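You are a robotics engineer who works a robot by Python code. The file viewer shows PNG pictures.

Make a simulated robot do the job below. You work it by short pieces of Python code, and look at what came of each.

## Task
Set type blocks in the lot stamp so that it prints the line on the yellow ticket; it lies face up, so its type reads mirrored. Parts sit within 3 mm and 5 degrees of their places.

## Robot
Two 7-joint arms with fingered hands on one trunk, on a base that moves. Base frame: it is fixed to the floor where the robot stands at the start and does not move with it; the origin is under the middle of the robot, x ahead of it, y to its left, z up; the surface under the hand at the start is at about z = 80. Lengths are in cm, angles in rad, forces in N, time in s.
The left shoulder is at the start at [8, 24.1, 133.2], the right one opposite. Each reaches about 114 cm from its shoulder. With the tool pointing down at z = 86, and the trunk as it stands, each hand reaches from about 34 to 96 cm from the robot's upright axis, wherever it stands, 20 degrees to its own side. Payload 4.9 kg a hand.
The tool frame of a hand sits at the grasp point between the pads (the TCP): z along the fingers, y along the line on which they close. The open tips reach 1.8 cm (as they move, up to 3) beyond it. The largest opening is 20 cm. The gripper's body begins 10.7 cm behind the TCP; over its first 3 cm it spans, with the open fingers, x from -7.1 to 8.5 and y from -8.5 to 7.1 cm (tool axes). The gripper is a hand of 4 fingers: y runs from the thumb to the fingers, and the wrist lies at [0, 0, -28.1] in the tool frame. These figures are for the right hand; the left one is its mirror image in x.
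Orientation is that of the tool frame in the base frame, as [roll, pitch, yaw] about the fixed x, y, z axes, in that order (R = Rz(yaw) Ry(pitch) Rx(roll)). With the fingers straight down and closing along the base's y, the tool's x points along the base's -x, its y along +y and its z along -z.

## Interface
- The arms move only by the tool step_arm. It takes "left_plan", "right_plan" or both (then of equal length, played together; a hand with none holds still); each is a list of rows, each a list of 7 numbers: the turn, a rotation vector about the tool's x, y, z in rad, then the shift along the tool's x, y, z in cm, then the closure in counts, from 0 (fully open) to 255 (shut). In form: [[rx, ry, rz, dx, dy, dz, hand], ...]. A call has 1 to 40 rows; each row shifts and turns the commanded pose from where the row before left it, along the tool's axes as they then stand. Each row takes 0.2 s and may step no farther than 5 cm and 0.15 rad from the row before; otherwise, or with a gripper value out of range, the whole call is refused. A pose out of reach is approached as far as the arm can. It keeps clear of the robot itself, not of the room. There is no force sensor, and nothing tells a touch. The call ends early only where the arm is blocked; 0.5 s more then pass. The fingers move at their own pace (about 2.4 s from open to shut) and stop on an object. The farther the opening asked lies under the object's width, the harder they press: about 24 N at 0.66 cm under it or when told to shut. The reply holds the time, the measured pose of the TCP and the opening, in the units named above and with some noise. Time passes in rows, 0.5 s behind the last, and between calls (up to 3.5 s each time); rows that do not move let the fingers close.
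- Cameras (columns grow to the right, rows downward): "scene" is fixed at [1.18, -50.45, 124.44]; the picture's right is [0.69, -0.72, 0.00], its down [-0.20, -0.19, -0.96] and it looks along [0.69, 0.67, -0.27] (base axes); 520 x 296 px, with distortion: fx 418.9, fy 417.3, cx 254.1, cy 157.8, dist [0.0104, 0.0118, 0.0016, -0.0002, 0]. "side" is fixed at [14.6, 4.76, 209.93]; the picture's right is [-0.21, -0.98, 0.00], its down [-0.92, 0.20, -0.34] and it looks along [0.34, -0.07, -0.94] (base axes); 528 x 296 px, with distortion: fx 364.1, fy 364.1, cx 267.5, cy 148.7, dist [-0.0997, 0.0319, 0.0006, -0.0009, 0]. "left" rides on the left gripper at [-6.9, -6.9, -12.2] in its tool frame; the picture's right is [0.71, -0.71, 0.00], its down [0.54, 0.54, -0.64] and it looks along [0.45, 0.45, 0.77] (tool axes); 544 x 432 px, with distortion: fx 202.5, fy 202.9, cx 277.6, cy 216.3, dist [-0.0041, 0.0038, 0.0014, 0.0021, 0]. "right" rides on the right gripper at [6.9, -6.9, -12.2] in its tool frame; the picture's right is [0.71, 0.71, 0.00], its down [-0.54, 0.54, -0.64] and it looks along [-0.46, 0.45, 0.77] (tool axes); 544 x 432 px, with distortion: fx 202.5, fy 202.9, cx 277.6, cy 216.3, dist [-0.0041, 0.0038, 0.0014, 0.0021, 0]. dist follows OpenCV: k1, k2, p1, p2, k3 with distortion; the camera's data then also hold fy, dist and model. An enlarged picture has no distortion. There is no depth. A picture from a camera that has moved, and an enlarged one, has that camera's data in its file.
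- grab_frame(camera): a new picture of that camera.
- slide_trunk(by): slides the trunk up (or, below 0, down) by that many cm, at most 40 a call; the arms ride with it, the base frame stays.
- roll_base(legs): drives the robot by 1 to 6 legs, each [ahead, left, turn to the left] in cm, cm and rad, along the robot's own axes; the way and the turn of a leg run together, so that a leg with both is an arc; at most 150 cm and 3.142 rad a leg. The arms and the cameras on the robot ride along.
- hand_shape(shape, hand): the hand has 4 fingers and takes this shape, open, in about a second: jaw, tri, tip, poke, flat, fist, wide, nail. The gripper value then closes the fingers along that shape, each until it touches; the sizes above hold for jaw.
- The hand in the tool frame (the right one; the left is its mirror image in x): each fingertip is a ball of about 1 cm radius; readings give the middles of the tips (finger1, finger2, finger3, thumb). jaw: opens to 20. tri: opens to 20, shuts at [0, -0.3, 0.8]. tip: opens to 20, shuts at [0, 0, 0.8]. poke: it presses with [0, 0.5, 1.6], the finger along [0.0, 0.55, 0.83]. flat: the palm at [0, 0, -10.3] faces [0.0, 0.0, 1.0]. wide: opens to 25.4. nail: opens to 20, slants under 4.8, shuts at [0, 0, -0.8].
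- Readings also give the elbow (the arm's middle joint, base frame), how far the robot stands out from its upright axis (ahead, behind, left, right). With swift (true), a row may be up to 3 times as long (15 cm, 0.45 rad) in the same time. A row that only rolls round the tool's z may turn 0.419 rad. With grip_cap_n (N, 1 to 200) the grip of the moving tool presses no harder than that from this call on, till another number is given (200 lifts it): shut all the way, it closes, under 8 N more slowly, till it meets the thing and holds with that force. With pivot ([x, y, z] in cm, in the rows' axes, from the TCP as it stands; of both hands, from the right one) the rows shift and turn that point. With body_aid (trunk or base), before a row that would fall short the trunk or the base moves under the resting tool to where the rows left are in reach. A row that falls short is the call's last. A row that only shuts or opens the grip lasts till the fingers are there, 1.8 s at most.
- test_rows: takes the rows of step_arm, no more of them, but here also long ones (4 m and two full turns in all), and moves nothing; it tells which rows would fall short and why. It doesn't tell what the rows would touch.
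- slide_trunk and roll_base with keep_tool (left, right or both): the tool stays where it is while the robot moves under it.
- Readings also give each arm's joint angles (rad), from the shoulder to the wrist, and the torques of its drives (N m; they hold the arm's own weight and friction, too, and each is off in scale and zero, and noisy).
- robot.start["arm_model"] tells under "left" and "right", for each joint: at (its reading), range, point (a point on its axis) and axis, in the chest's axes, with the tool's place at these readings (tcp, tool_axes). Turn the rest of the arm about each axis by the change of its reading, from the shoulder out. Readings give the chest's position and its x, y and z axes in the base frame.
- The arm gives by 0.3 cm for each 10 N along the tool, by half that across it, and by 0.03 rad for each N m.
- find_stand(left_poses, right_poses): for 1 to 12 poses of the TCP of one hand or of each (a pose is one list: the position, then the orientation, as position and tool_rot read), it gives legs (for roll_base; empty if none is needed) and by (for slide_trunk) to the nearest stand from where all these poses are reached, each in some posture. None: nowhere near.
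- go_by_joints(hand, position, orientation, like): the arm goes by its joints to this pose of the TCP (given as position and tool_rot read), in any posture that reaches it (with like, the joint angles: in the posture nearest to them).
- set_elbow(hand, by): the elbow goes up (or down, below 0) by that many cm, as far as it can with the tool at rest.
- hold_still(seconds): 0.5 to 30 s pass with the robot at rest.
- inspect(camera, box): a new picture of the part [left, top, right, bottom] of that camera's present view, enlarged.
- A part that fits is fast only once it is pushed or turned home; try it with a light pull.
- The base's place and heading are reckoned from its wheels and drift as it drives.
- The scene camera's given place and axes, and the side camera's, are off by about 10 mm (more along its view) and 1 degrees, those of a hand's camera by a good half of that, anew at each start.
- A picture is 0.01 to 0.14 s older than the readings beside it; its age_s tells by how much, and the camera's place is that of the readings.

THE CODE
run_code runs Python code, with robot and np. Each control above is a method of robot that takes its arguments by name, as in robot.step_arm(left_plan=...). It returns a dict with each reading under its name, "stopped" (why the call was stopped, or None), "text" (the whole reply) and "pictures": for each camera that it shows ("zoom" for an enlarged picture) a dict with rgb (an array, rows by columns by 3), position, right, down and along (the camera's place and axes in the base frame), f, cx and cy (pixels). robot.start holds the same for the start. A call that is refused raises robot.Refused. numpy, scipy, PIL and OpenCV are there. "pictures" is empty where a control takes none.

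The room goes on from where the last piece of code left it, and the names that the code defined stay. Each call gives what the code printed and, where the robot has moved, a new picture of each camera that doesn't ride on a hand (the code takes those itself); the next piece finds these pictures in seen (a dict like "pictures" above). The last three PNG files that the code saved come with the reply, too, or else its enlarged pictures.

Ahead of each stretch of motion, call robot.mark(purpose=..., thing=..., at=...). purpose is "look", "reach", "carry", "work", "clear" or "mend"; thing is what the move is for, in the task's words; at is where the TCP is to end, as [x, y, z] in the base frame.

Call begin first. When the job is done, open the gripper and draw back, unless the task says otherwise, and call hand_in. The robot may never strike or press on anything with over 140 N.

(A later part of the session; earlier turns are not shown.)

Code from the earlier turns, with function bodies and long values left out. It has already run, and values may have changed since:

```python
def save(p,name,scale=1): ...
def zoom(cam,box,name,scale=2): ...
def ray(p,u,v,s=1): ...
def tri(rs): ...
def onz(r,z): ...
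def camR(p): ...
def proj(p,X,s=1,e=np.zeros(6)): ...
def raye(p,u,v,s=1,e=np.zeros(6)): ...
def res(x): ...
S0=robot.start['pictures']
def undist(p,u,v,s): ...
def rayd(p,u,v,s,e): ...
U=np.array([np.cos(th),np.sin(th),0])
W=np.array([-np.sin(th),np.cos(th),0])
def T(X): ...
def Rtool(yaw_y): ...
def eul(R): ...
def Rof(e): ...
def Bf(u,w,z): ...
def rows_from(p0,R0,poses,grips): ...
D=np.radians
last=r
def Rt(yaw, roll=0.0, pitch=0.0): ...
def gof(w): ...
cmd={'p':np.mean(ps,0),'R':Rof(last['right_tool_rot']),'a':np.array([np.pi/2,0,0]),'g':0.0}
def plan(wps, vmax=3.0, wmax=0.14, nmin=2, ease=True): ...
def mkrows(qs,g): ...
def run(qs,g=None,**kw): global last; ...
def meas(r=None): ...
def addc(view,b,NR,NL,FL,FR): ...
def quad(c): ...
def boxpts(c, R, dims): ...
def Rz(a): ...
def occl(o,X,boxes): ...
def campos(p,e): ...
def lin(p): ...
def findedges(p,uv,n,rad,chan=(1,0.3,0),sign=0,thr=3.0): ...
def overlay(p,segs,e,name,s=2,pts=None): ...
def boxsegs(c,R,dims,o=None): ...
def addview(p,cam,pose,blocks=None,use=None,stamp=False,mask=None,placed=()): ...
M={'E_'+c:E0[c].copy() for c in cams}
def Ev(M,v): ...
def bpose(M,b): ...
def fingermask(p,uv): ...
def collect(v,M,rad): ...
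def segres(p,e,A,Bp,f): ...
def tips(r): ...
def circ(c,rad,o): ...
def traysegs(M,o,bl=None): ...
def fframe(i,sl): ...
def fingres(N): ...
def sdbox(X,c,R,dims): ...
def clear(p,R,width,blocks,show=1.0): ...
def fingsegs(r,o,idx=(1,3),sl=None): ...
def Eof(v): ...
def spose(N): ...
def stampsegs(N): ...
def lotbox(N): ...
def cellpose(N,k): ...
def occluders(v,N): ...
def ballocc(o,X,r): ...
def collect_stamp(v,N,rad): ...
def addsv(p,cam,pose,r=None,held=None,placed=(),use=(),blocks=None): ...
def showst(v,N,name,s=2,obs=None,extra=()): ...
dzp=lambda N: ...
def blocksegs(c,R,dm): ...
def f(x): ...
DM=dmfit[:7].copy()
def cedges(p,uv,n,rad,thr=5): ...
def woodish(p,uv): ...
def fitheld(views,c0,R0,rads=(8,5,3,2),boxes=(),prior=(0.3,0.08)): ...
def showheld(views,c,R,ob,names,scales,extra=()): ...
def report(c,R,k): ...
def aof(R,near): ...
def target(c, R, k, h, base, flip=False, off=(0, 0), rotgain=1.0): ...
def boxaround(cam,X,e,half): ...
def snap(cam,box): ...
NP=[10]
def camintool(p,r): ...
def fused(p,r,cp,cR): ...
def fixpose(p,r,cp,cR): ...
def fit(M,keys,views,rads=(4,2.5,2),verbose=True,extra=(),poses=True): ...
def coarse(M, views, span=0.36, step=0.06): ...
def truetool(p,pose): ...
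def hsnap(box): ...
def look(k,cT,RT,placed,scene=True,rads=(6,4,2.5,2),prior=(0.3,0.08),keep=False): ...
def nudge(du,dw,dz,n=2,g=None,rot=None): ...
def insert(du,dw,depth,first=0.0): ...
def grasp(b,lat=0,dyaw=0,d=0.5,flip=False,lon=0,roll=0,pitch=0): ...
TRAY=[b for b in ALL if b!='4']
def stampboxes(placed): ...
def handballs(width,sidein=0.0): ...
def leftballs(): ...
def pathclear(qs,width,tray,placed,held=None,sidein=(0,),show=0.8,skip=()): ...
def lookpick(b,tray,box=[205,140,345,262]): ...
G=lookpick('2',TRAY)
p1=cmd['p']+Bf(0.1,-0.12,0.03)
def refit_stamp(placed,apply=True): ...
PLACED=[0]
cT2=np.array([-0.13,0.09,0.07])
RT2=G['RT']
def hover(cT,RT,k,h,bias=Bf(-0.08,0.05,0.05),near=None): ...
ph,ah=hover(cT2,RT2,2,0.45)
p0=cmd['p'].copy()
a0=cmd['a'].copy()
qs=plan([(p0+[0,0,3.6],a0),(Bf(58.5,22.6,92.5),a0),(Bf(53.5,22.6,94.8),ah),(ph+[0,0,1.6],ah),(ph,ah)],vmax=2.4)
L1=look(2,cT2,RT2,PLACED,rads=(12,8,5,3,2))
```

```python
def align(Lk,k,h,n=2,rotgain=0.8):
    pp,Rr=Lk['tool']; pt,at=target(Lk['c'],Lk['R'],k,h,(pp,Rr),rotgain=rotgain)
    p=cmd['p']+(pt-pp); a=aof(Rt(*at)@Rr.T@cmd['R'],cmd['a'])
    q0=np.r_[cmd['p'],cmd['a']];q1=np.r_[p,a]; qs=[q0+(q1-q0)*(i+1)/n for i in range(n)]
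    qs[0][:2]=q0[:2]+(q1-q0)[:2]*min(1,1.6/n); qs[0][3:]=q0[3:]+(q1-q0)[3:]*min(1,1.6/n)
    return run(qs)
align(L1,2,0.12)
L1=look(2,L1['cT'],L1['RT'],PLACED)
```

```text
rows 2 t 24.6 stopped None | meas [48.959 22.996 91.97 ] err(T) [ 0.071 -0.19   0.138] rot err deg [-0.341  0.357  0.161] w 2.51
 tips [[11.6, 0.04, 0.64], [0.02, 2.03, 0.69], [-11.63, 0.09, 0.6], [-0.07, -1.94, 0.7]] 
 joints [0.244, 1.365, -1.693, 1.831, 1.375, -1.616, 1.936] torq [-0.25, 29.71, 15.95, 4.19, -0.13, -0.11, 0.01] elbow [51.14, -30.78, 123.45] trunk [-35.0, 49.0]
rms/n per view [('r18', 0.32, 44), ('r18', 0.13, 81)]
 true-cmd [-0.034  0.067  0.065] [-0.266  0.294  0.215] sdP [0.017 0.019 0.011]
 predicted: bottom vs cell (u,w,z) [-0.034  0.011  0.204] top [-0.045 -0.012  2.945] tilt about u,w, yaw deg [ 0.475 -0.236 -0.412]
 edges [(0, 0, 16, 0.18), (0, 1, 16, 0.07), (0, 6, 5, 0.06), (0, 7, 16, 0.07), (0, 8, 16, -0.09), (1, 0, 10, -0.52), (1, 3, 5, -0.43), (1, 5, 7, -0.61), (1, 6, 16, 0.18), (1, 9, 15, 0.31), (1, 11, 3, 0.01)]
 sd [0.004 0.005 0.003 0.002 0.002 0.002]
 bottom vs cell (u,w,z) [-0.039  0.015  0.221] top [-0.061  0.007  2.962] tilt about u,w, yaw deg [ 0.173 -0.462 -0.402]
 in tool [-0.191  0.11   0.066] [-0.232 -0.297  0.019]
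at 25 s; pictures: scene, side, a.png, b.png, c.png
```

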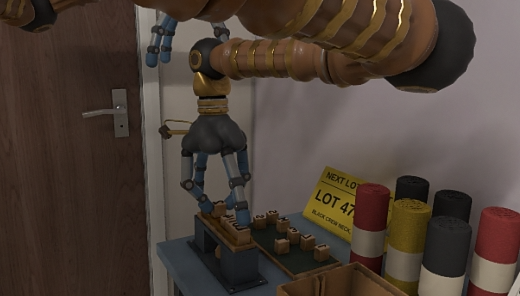

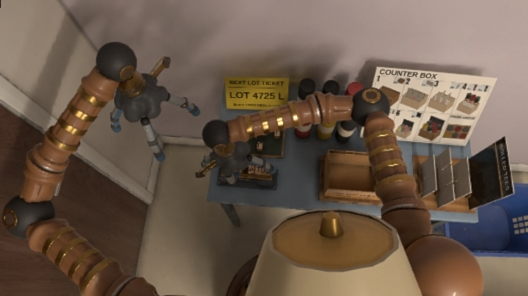

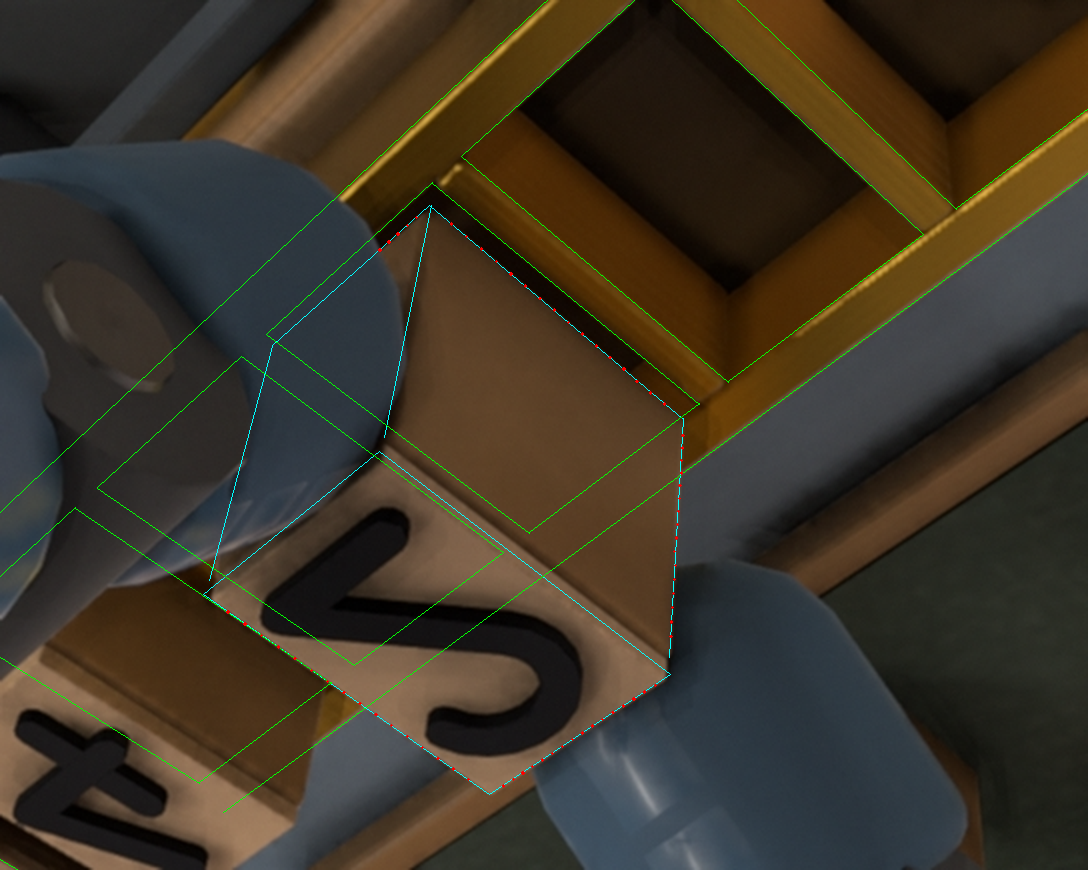

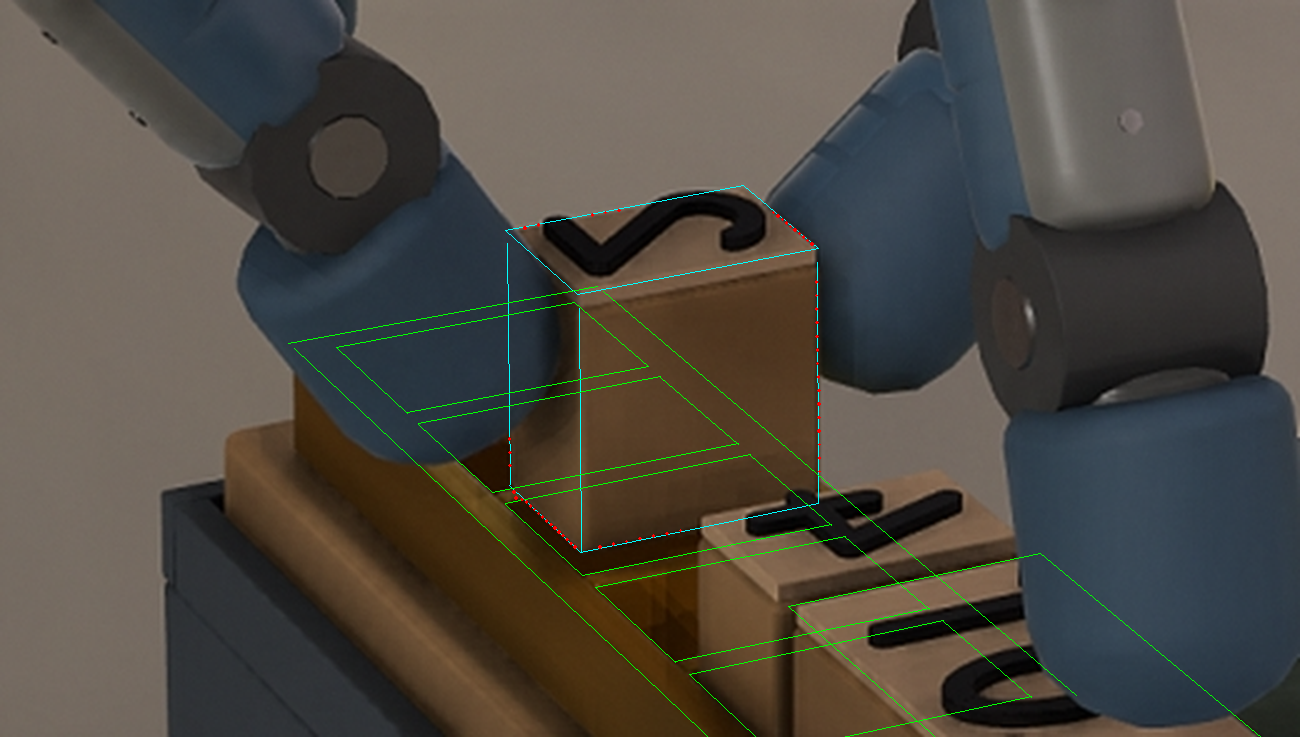

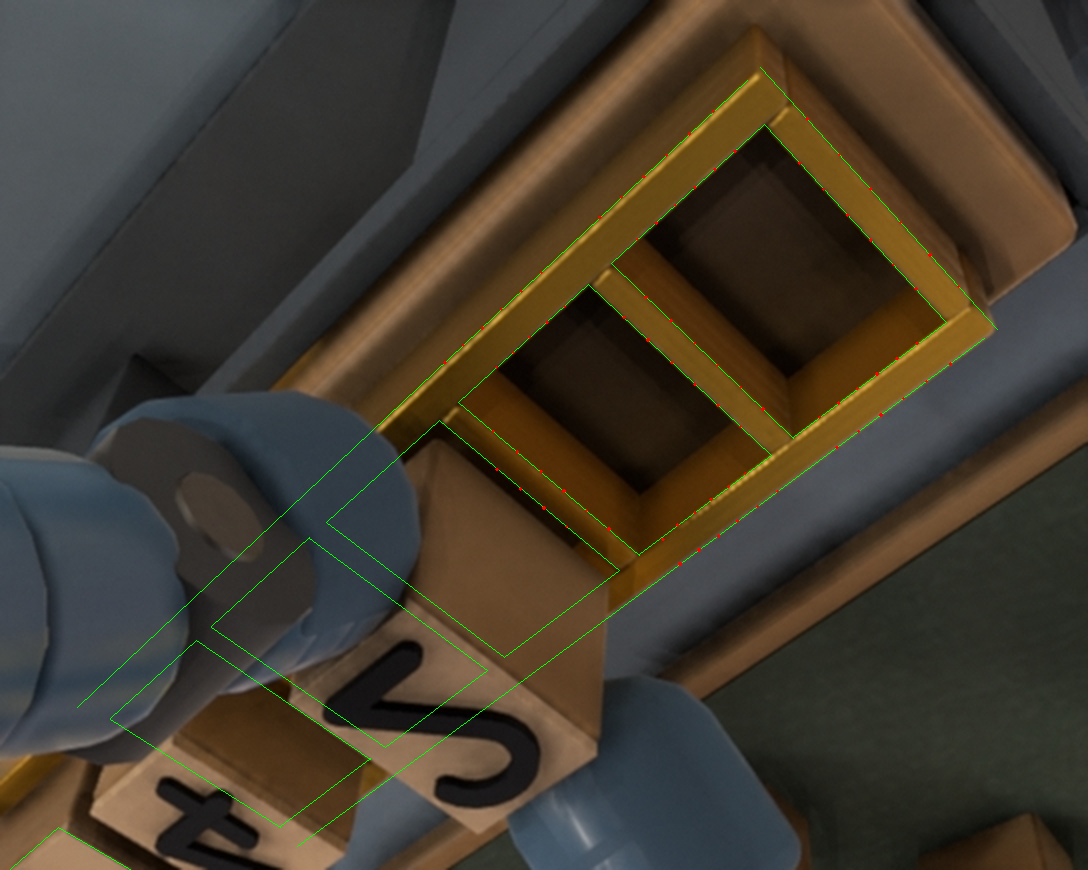

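```python
insert(0.025,-0.02,1.0,first=0.13)
L1=look(2,L1['cT'],L1['RT'],PLACED,prior=(0.3,0.02))
```

```text
rows 5 t 25.8 stopped None | meas [48.939 23.231 90.8  ] err(T) [ 0.026  0.065 -0.032] rot err deg [-0.384  0.185  0.275] w 2.51
 tips [[11.6, 0.04, 0.64], [0.02, 2.03, 0.69], [-11.63, 0.09, 0.6], [-0.07, -1.94, 0.7]] 
 joints [0.244, 1.353, -1.703, 1.822, 1.36, -1.607, 1.932] torq [0.42, 29.08, 14.7, 4.47, -0.18, 0.08, 0.12] elbow [51.38, -30.84, 122.92] trunk [-35.0, 49.0]
rms/n per view [('r19', 0.2, 42), ('r19', 0.18, 76)]
 true-cmd [-0.05   0.077  0.049] [-0.299  0.211  0.248] sdP [0.016 0.018 0.012]
 predicted: bottom vs cell (u,w,z) [-0.029  0.001 -0.795] top [-0.052 -0.003  1.946] tilt about u,w, yaw deg [ 0.089 -0.497 -0.432]
 edges [(0, 0, 16, 0.17), (0, 1, 16, 0.08), (0, 8, 12, -0.12), (1, 0, 10, -1.28), (1, 3, 6, -0.4), (1, 9, 8, -1.09)]
 sd [0.005 0.008 0.005 0.005 0.004 0.003]
 bottom vs cell (u,w,z) [-0.015 -0.009 -0.811] top [-0.042 -0.017  1.931] tilt about u,w, yaw deg [ 0.176 -0.565 -0.255]
 in tool [-0.203  0.121  0.083] [-0.086  0.088 -0.168]
at 26 s; pictures: scene, side, a.png, b.png, c.png
```

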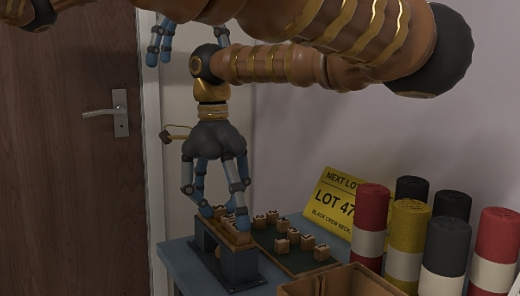

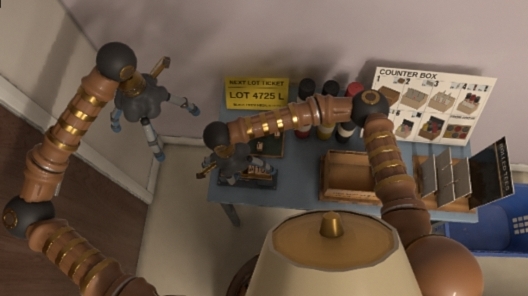

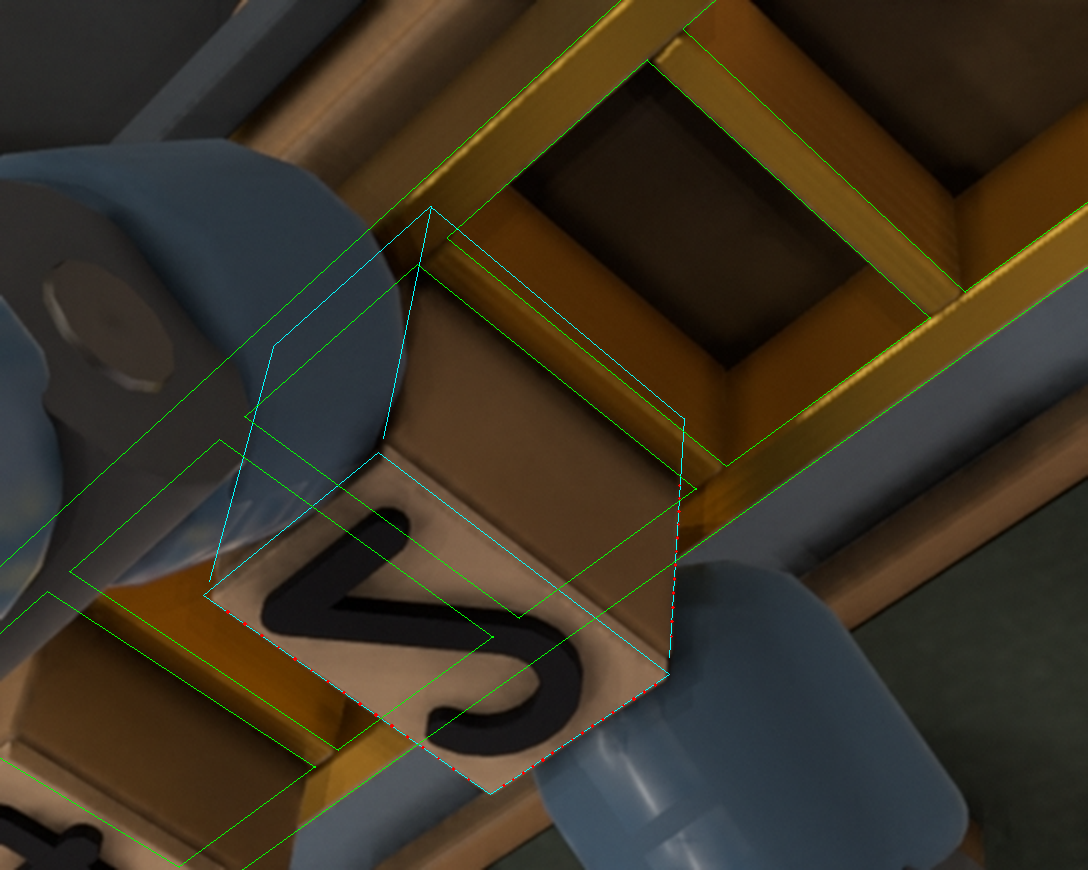

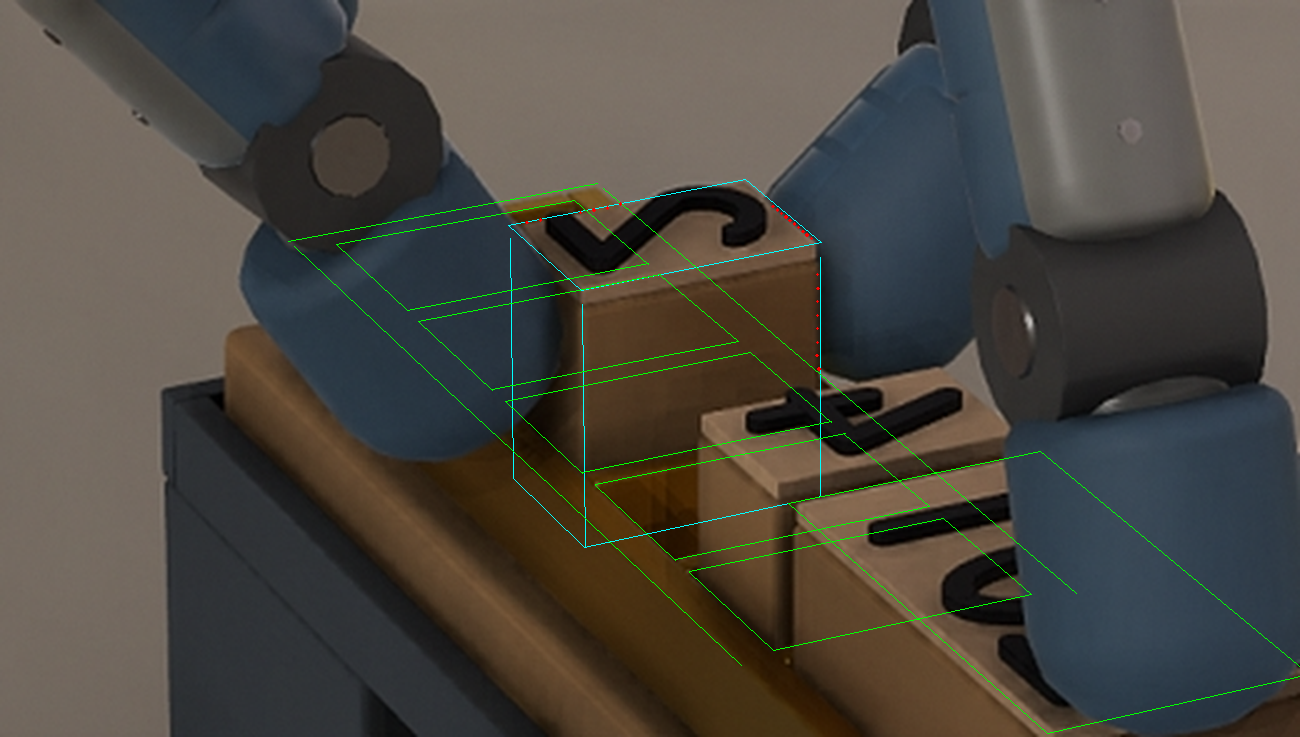

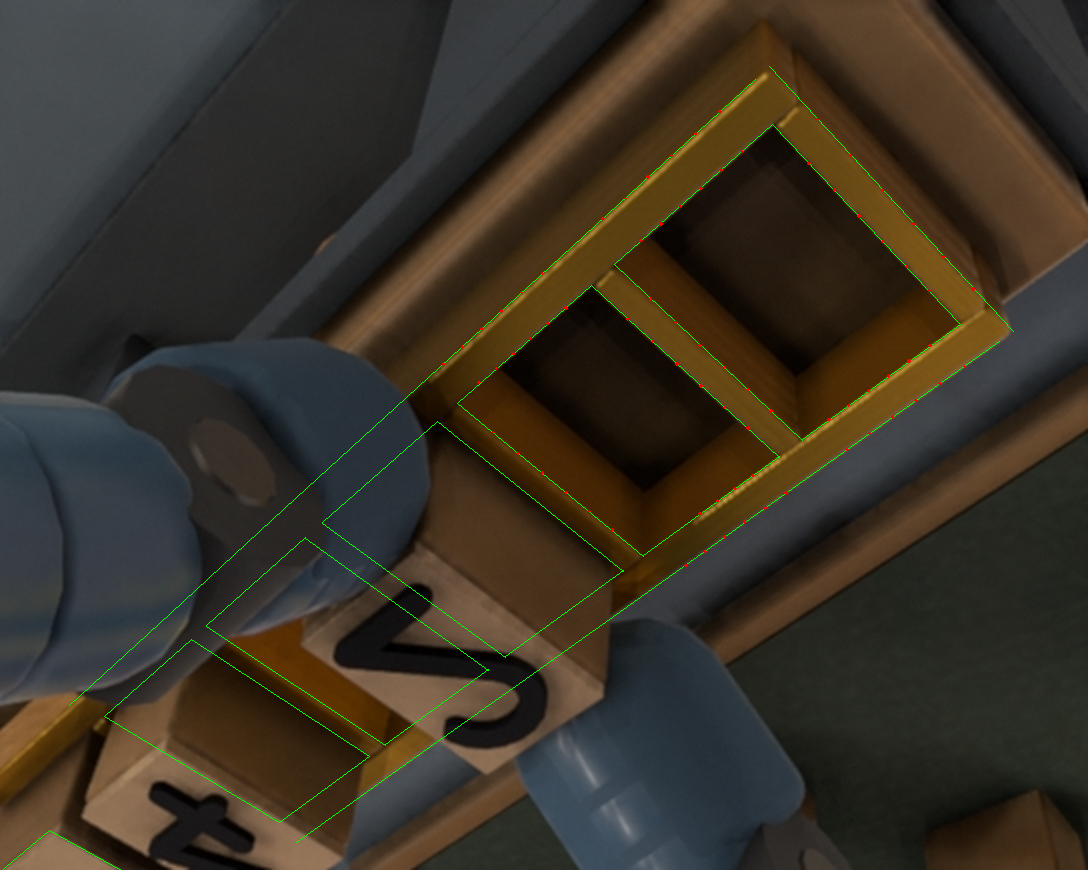

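```python
for uv in [(490,440),(460,605),(400,800)]:
    X=onz(rayd(S0['side'],*uv,3,M['E_side']),0); print('left wall foot',T(X))
PLACED=[0,2]
for lat,dy in ((0.575,-6),(0.65,-6),(0.6,-7),(0.85,-6),(0.55,-8)):
    p,a=grasp('5',lat,D(dy),roll=D(-9)); c,R=bpose(M,'5'); hb=handballs(2.45)
    print(lat,dy,clear(p,Rt(*a),3.1,TRAY),'| ball lateral',[((p+Rt(*a)@hb[n][0][0]-c)@R).round(2) for n in ('thumb','finger')])
pl=np.array(last['left_position']);Rl=Rof(last['left_tool_rot'])
print(robot.test_rows(left_plan=[[0,0,0,*(Rl.T@(W*8-U*1+np.array([0,0,-1.]))).tolist(),0]])['text'])
```

```text
left wall foot [87.282 82.094  0.   ]
left wall foot [52.251 81.887  0.   ]
left wall foot [14.362 86.67   0.   ]
0.575 -6 finger-5:0.37 thumb-5:0.37 thumb-S:0.01 | ball lateral [array([-2.61,  0.85, -0.52]), array([ 2.61,  0.3 , -0.52])]
0.65 -6 finger-5:0.37 thumb-5:0.37 thumb-S:0.09 | ball lateral [array([-2.61,  0.92, -0.52]), array([ 2.61,  0.37, -0.52])]
0.6 -7 finger-5:0.36 thumb-5:0.36 thumb-S:0.09 | ball lateral [array([-2.6 ,  0.92, -0.52]), array([ 2.6 ,  0.28, -0.52])]
0.85 -6 finger-5:0.37 thumb-5:0.39 thumb-S:0.29 | ball lateral [array([-2.61,  1.12, -0.52]), array([ 2.61,  0.57, -0.52])]
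0.55 -8 finger-5:0.35 thumb-5:0.36 thumb-S:0.09 | ball lateral [array([-2.6 ,  0.91, -0.52]), array([ 2.6 ,  0.18, -0.52])]
every row is in reach
left fingertips at the last pose, as now bent (base frame): [[75.6, 34.6, 117.4], [64.6, 45.6, 117.5], [53.6, 34.6, 117.4], [64.6, 23.6, 117.4]]
at 26 s; pictures: scene, side
```

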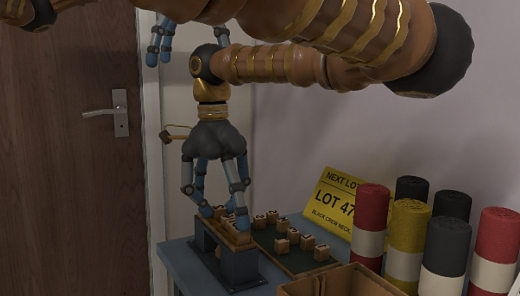

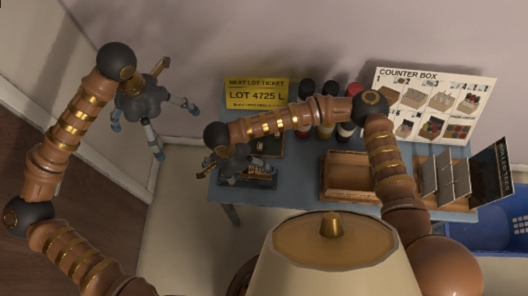

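```python
robot.mark(purpose='clear',thing='type block 2',at=(cmd['p']+[0,0,3.2]).tolist())
r=run([np.r_[cmd['p'],cmd['a']]],gof(3.1))
pg,ag=grasp('5',lat=0.85,dyaw=D(-6),roll=D(-9)); pg=pg-Bf(-0.05,0,0.0)
p0=cmd['p'].copy();a0=cmd['a'].copy()
qs=plan([(p0+[0,0,3.2],a0),(Bf(54.5,25.0,95.3),(a0*0.6+ag*0.4)),(Bf(64.3,30.0,91.5),ag),(pg+[0,0,3.8],ag),(pg,ag)],vmax=2.6)
for q in qs: print(T(q[:3]),np.degrees(q[3:]).round(1))
dl=Rl.T@(W*9-U*1+np.array([0,0,-1.])); wts=np.array([1,2,3,3,2,1]+[0]*(len(qs)-6))/12
lrows=[[0,0,0,*(dl*w_).tolist(),0] for w_ in wts]
keep=last; last=dict(last); last['left_position']=(pl+W*9-U).tolist(); pathclear(qs,3.1,TRAY,PLACED,sidein=(0,0.3)); last=keep
print(robot.test_rows(right_plan=mkrows(qs,cmd['g'])[0],left_plan=lrows)['text'])
save(snap('scene',[190,195,262,240]),'a.png',2.5)
```

```text
rows 1 t 27.1 stopped None | meas [48.952 23.256 90.83 ] err(T) [ 0.039  0.09  -0.002] rot err deg [-0.093 -0.273  0.22 ] w 3.07
 tips [[12.4, -0.01, 0.32], [0.03, 2.4, 0.75], [-12.35, -0.06, 0.19], [-0.01, -2.27, 0.71]] 
 joints [0.239, 1.353, -1.702, 1.813, 1.368, -1.614, 1.927] torq [0.08, 30.51, 15.22, 3.33, 0.07, -0.19, -0.13] elbow [51.2, -30.16, 122.96] trunk [-35.0, 49.0]
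[48.914 23.166 91.628] [-18.8  -6.9   0.3]
[48.914 23.166 93.56 ] [-18.8  -6.9   0.3]
[50.594 23.71  94.857] [-19.7  -7.2   0.2]
[52.944 24.479 95.215] [-20.9  -7.5   0.2]
[55.304 25.296 95.269] [-22.1  -7.8   0.1]
[57.555 26.309 94.893] [-23.3  -8.2   0.1]
[59.679 27.431 94.203] [-24.4  -8.5   0.1]
[61.693 28.571 93.259] [-25.4  -8.8   0. ]
[63.601 29.641 92.052] [-26.  -9.   0.]
[65.301 30.484 90.439] [-26.1  -9.    0. ]
[66.439 31.029 88.301] [-26.1  -9.    0. ]
[66.533 31.073 85.811] [-26.1  -9.    0. ]
[66.533 31.073 84.31 ] [-26.1  -9.    0. ]
[66.533 31.073 83.81 ] [-26.1  -9.    0. ]
clear: {'finger-frame': (0.55, 1), 'finger-c2': (0.25, 1), 'thumb-frame': (0.71, 1), 'thumb-c2': (0.48, 1), 'finger-5': (0.42, 14), 'thumb-5': (0.34, 13), 'thumb-S': (0.29, 13)}
every row is in reach
left fingertips at the last pose, as now bent (base frame): [[75.9, 35.6, 117.4], [64.9, 46.6, 117.5], [53.9, 35.6, 117.4], [64.9, 24.6, 117.4]]
right fingertips at the last pose, as now bent (base frame): [[78.1, 21.0, 81.7], [74.9, 8.8, 83.2], [67.3, -1.0, 85.6], [70.6, 10.9, 83.2]]
at 27 s; pictures: scene, side, a.png
```

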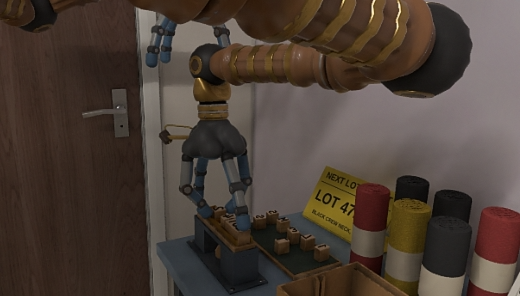

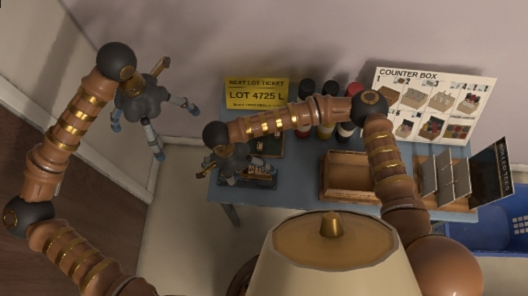

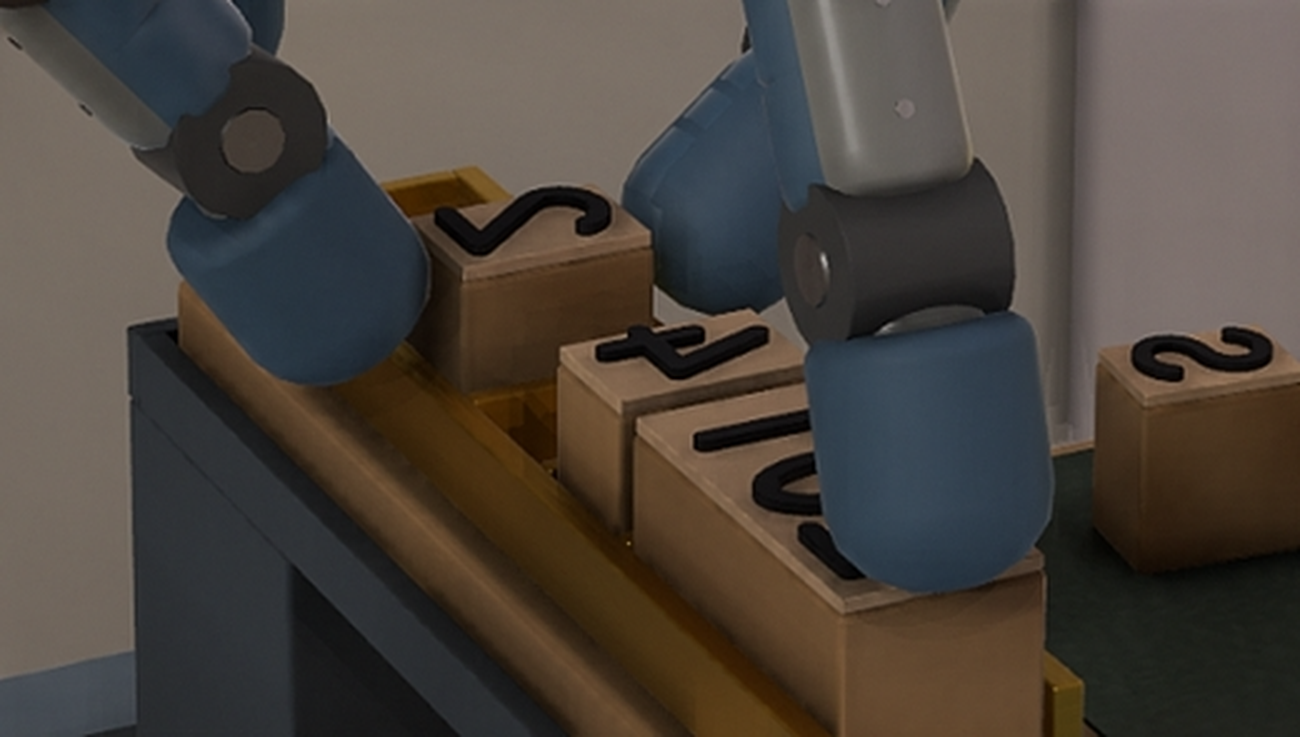

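```python
robot.mark(purpose='reach',thing='type block 5',at=pg.tolist())
r=run(qs,gof(3.1),left_plan=lrows); print(r['left_position'],r['left_elbow'])
def lookpick(b,tray,box=[205,140,345,262],box2=[130,150,330,330]):
    NP[0]+=1; pose=f'r{NP[0]}'; h=hsnap(box); h2_=hsnap(box2)
    vs=[dict(p=x,cam='right',pose=pose,blocks=list(tray),use=None,stamp=False,mask=None,placed=[]) for x in (h,h2_)]
    M['P_'+pose]=np.zeros(6); fit(M,[],vs,rads=(8,5,3)); N=dict(M); fit(N,['b'+x for x in tray],vs,rads=(4,2.5),poses=False)
    print(' moved:',{x:np.round(N['b'+x]-M['b'+x],2).tolist() for x in tray if np.abs(N['b'+x]-M['b'+x]).max()>0.03})
    pp,Rr=truetool(h,pose); print(' true-cmd',T(pp-cmd['p'])); c,R=bpose(N,b); print(' block in tool',(c-pp)@Rr, 'clear',clear(pp,Rr,last['right_width'],tray))
    hb=handballs(2.45); print(' balls in block frame',[((pp+Rr@hb[n][0][0]-c)@R).round(2) for n in ('thumb','finger')])
    e=M['E_right']+M['P_'+pose]; overlay(h,traysegs(N,campos(h,e),tray),e,'a.png',2); overlay(h2_,traysegs(N,campos(h,e),tray),e,'c.png',2)
    save(snap('scene',boxaround('scene',c-[0,0,0.5],M['E_scene'],(40,24))),'b.png',2.5)
    return dict(cT=(c-pp)@Rr,RT=Rr.T@R,vs=vs,N=N,tool=(pp,Rr))
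G=lookpick('5',TRAY)
```

```text
rows 14 t 31.2 stopped None | meas [66.379 31.246 83.77 ] err(T) [-0.154  0.173 -0.04 ] rot err deg [-0.135 -0.11   0.085] w 3.12
 tips [[14.58, -0.02, -1.39], [0.02, 2.53, 0.77], [-14.45, -0.06, -1.04], [0.03, -2.51, 0.83]] 
 joints [-0.01, 1.319, -1.674, 1.03, 1.393, -1.51, 1.529] torq [-0.61, 40.1, 11.48, 2.52, -0.1, -0.41, -0.01] elbow [51.35, -19.5, 121.69] trunk [-35.0, 49.0]
[64.76, 35.52, 118.37] [32.68, 61.26, 139.77]
rms/n per view [('r20', 0.63, 94), ('r20', 0.52, 138)]
rms/n per view [('r20', 0.37, 94), ('r20', 0.33, 137)]
 moved: {'7': [0.02, -0.07, -0.04], '1': [0.01, -0.07, -0.04], 'S': [0.01, -0.04, -0.11]}
 true-cmd [ 0.047  0.108 -0.005]
 block in tool [-1.036  0.006  0.353] clear finger-5:0.47 thumb-5:0.33 thumb-S:0.41
 balls in block frame [array([-2.52,  1.23, -0.53]), array([ 2.7 ,  0.7 , -0.52])]
at 31 s; pictures: scene, side, a.png, c.png, b.png
```

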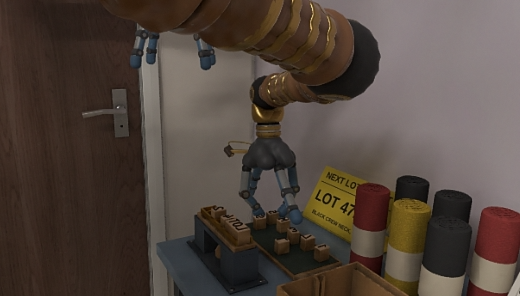

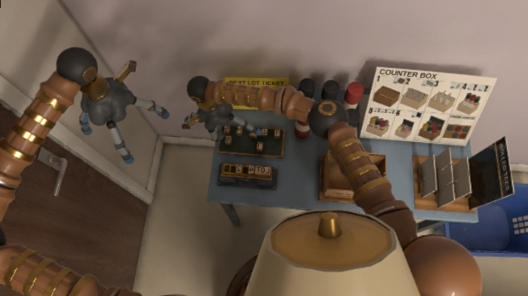

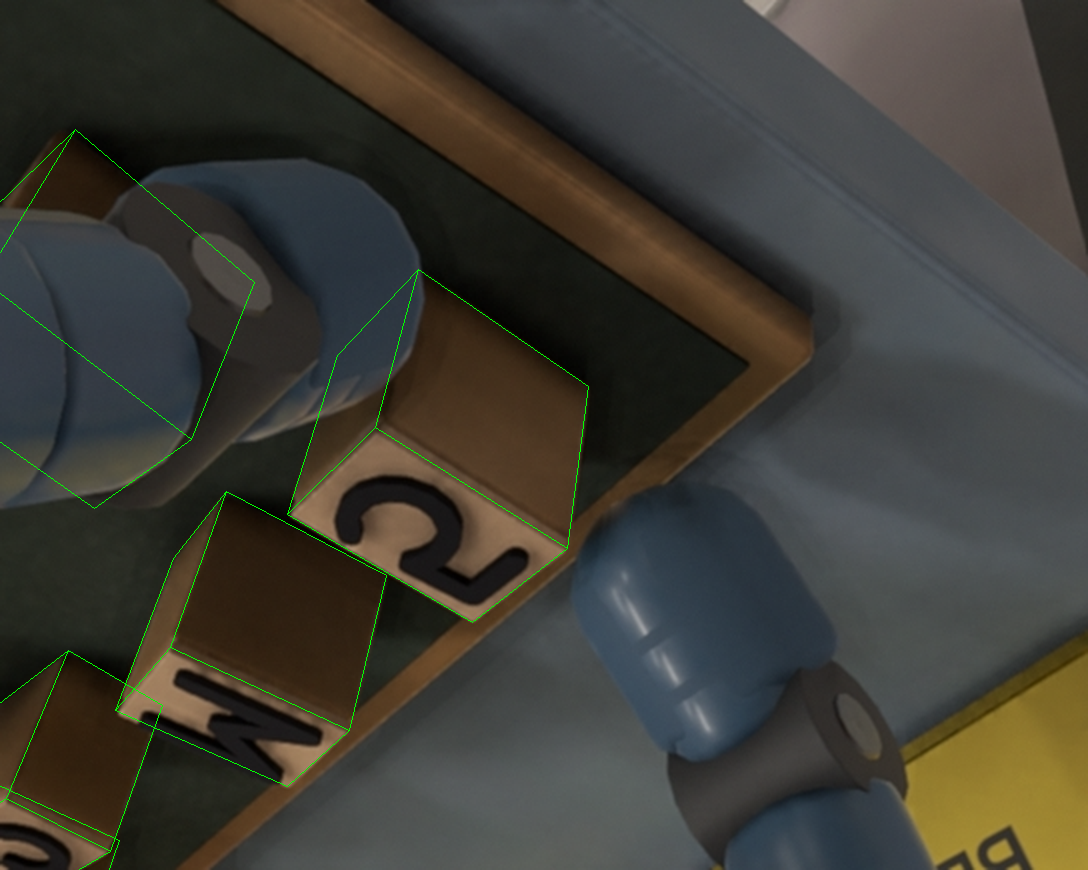

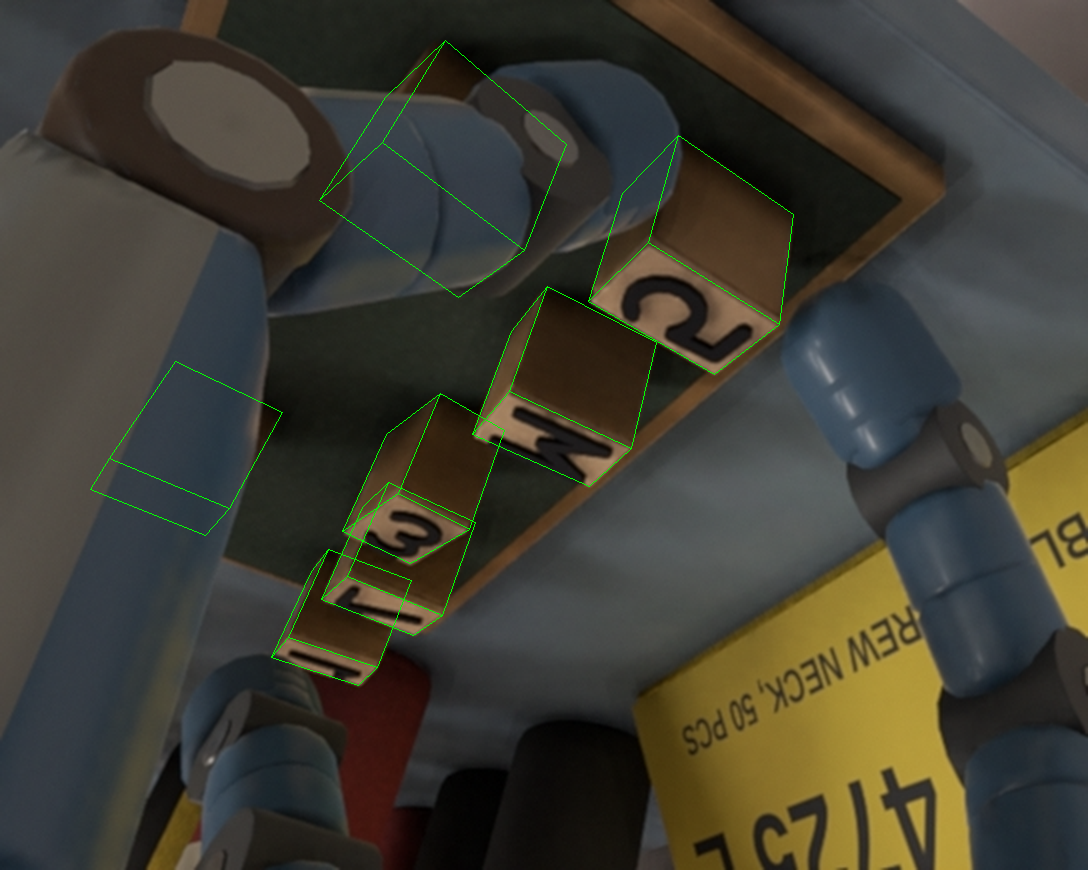

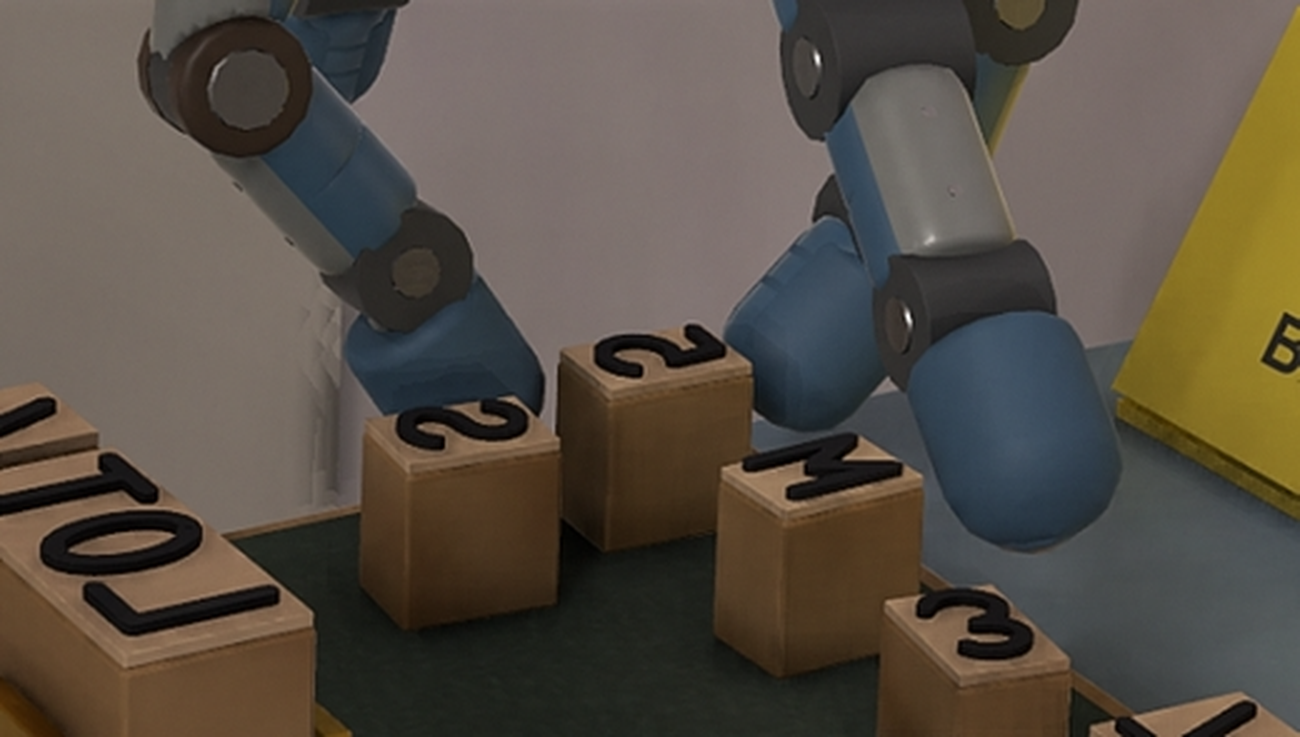

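```python
c,R=bpose(M,'5'); p1=cmd['p']+R@np.array([-0.09,-0.43,0.0])
r=run([np.r_[cmd['p']*0.3+p1*0.7,cmd['a']]]+[np.r_[p1,cmd['a']]]*3,[gof(3.1),gof(3.1),gof(2.15),gof(2.15)])
G=lookpick('5',TRAY)
```

```text
rows 4 t 32.8 stopped None | meas [66.414 30.692 83.82 ] err(T) [-0.007  0.044  0.01 ] rot err deg [-0.135 -0.11   0.085] w 2.44
 tips [[13.46, 0.04, -0.29], [-0.02, 2.02, 0.69], [-13.84, -0.06, -0.73], [0.0, -1.98, 0.7]] 
 joints [0.002, 1.319, -1.674, 1.047, 1.389, -1.51, 1.534] torq [-0.32, 39.11, 12.37, 3.1, -0.06, -0.28, 0.03] elbow [50.87, -20.04, 121.61] trunk [-35.0, 49.0]
rms/n per view [('r21', 1.1, 74), ('r21', 1.01, 122)]
rms/n per view [('r21', 0.59, 78), ('r21', 0.52, 123)]
 moved: {'7': [0.01, 0.03, -0.03], '5': [0.13, -0.07, -0.06], '1': [0.01, 0.0, -0.04], '3': [-0.01, 0.06, -0.01], 'S': [0.0, 0.04, 0.05], 'M': [-0.04, 0.06, -0.01]}
 true-cmd [ 0.126  0.066 -0.113]
 block in tool [-0.634  0.105  0.182] clear finger-5:0.12 thumb-5:-0.04 thumb-S:-0.07
 balls in block frame [array([-2.7 ,  0.66, -0.63]), array([ 2.54,  0.43, -0.63])]
at 33 s; pictures: scene, side, a.png, c.png, b.png
```

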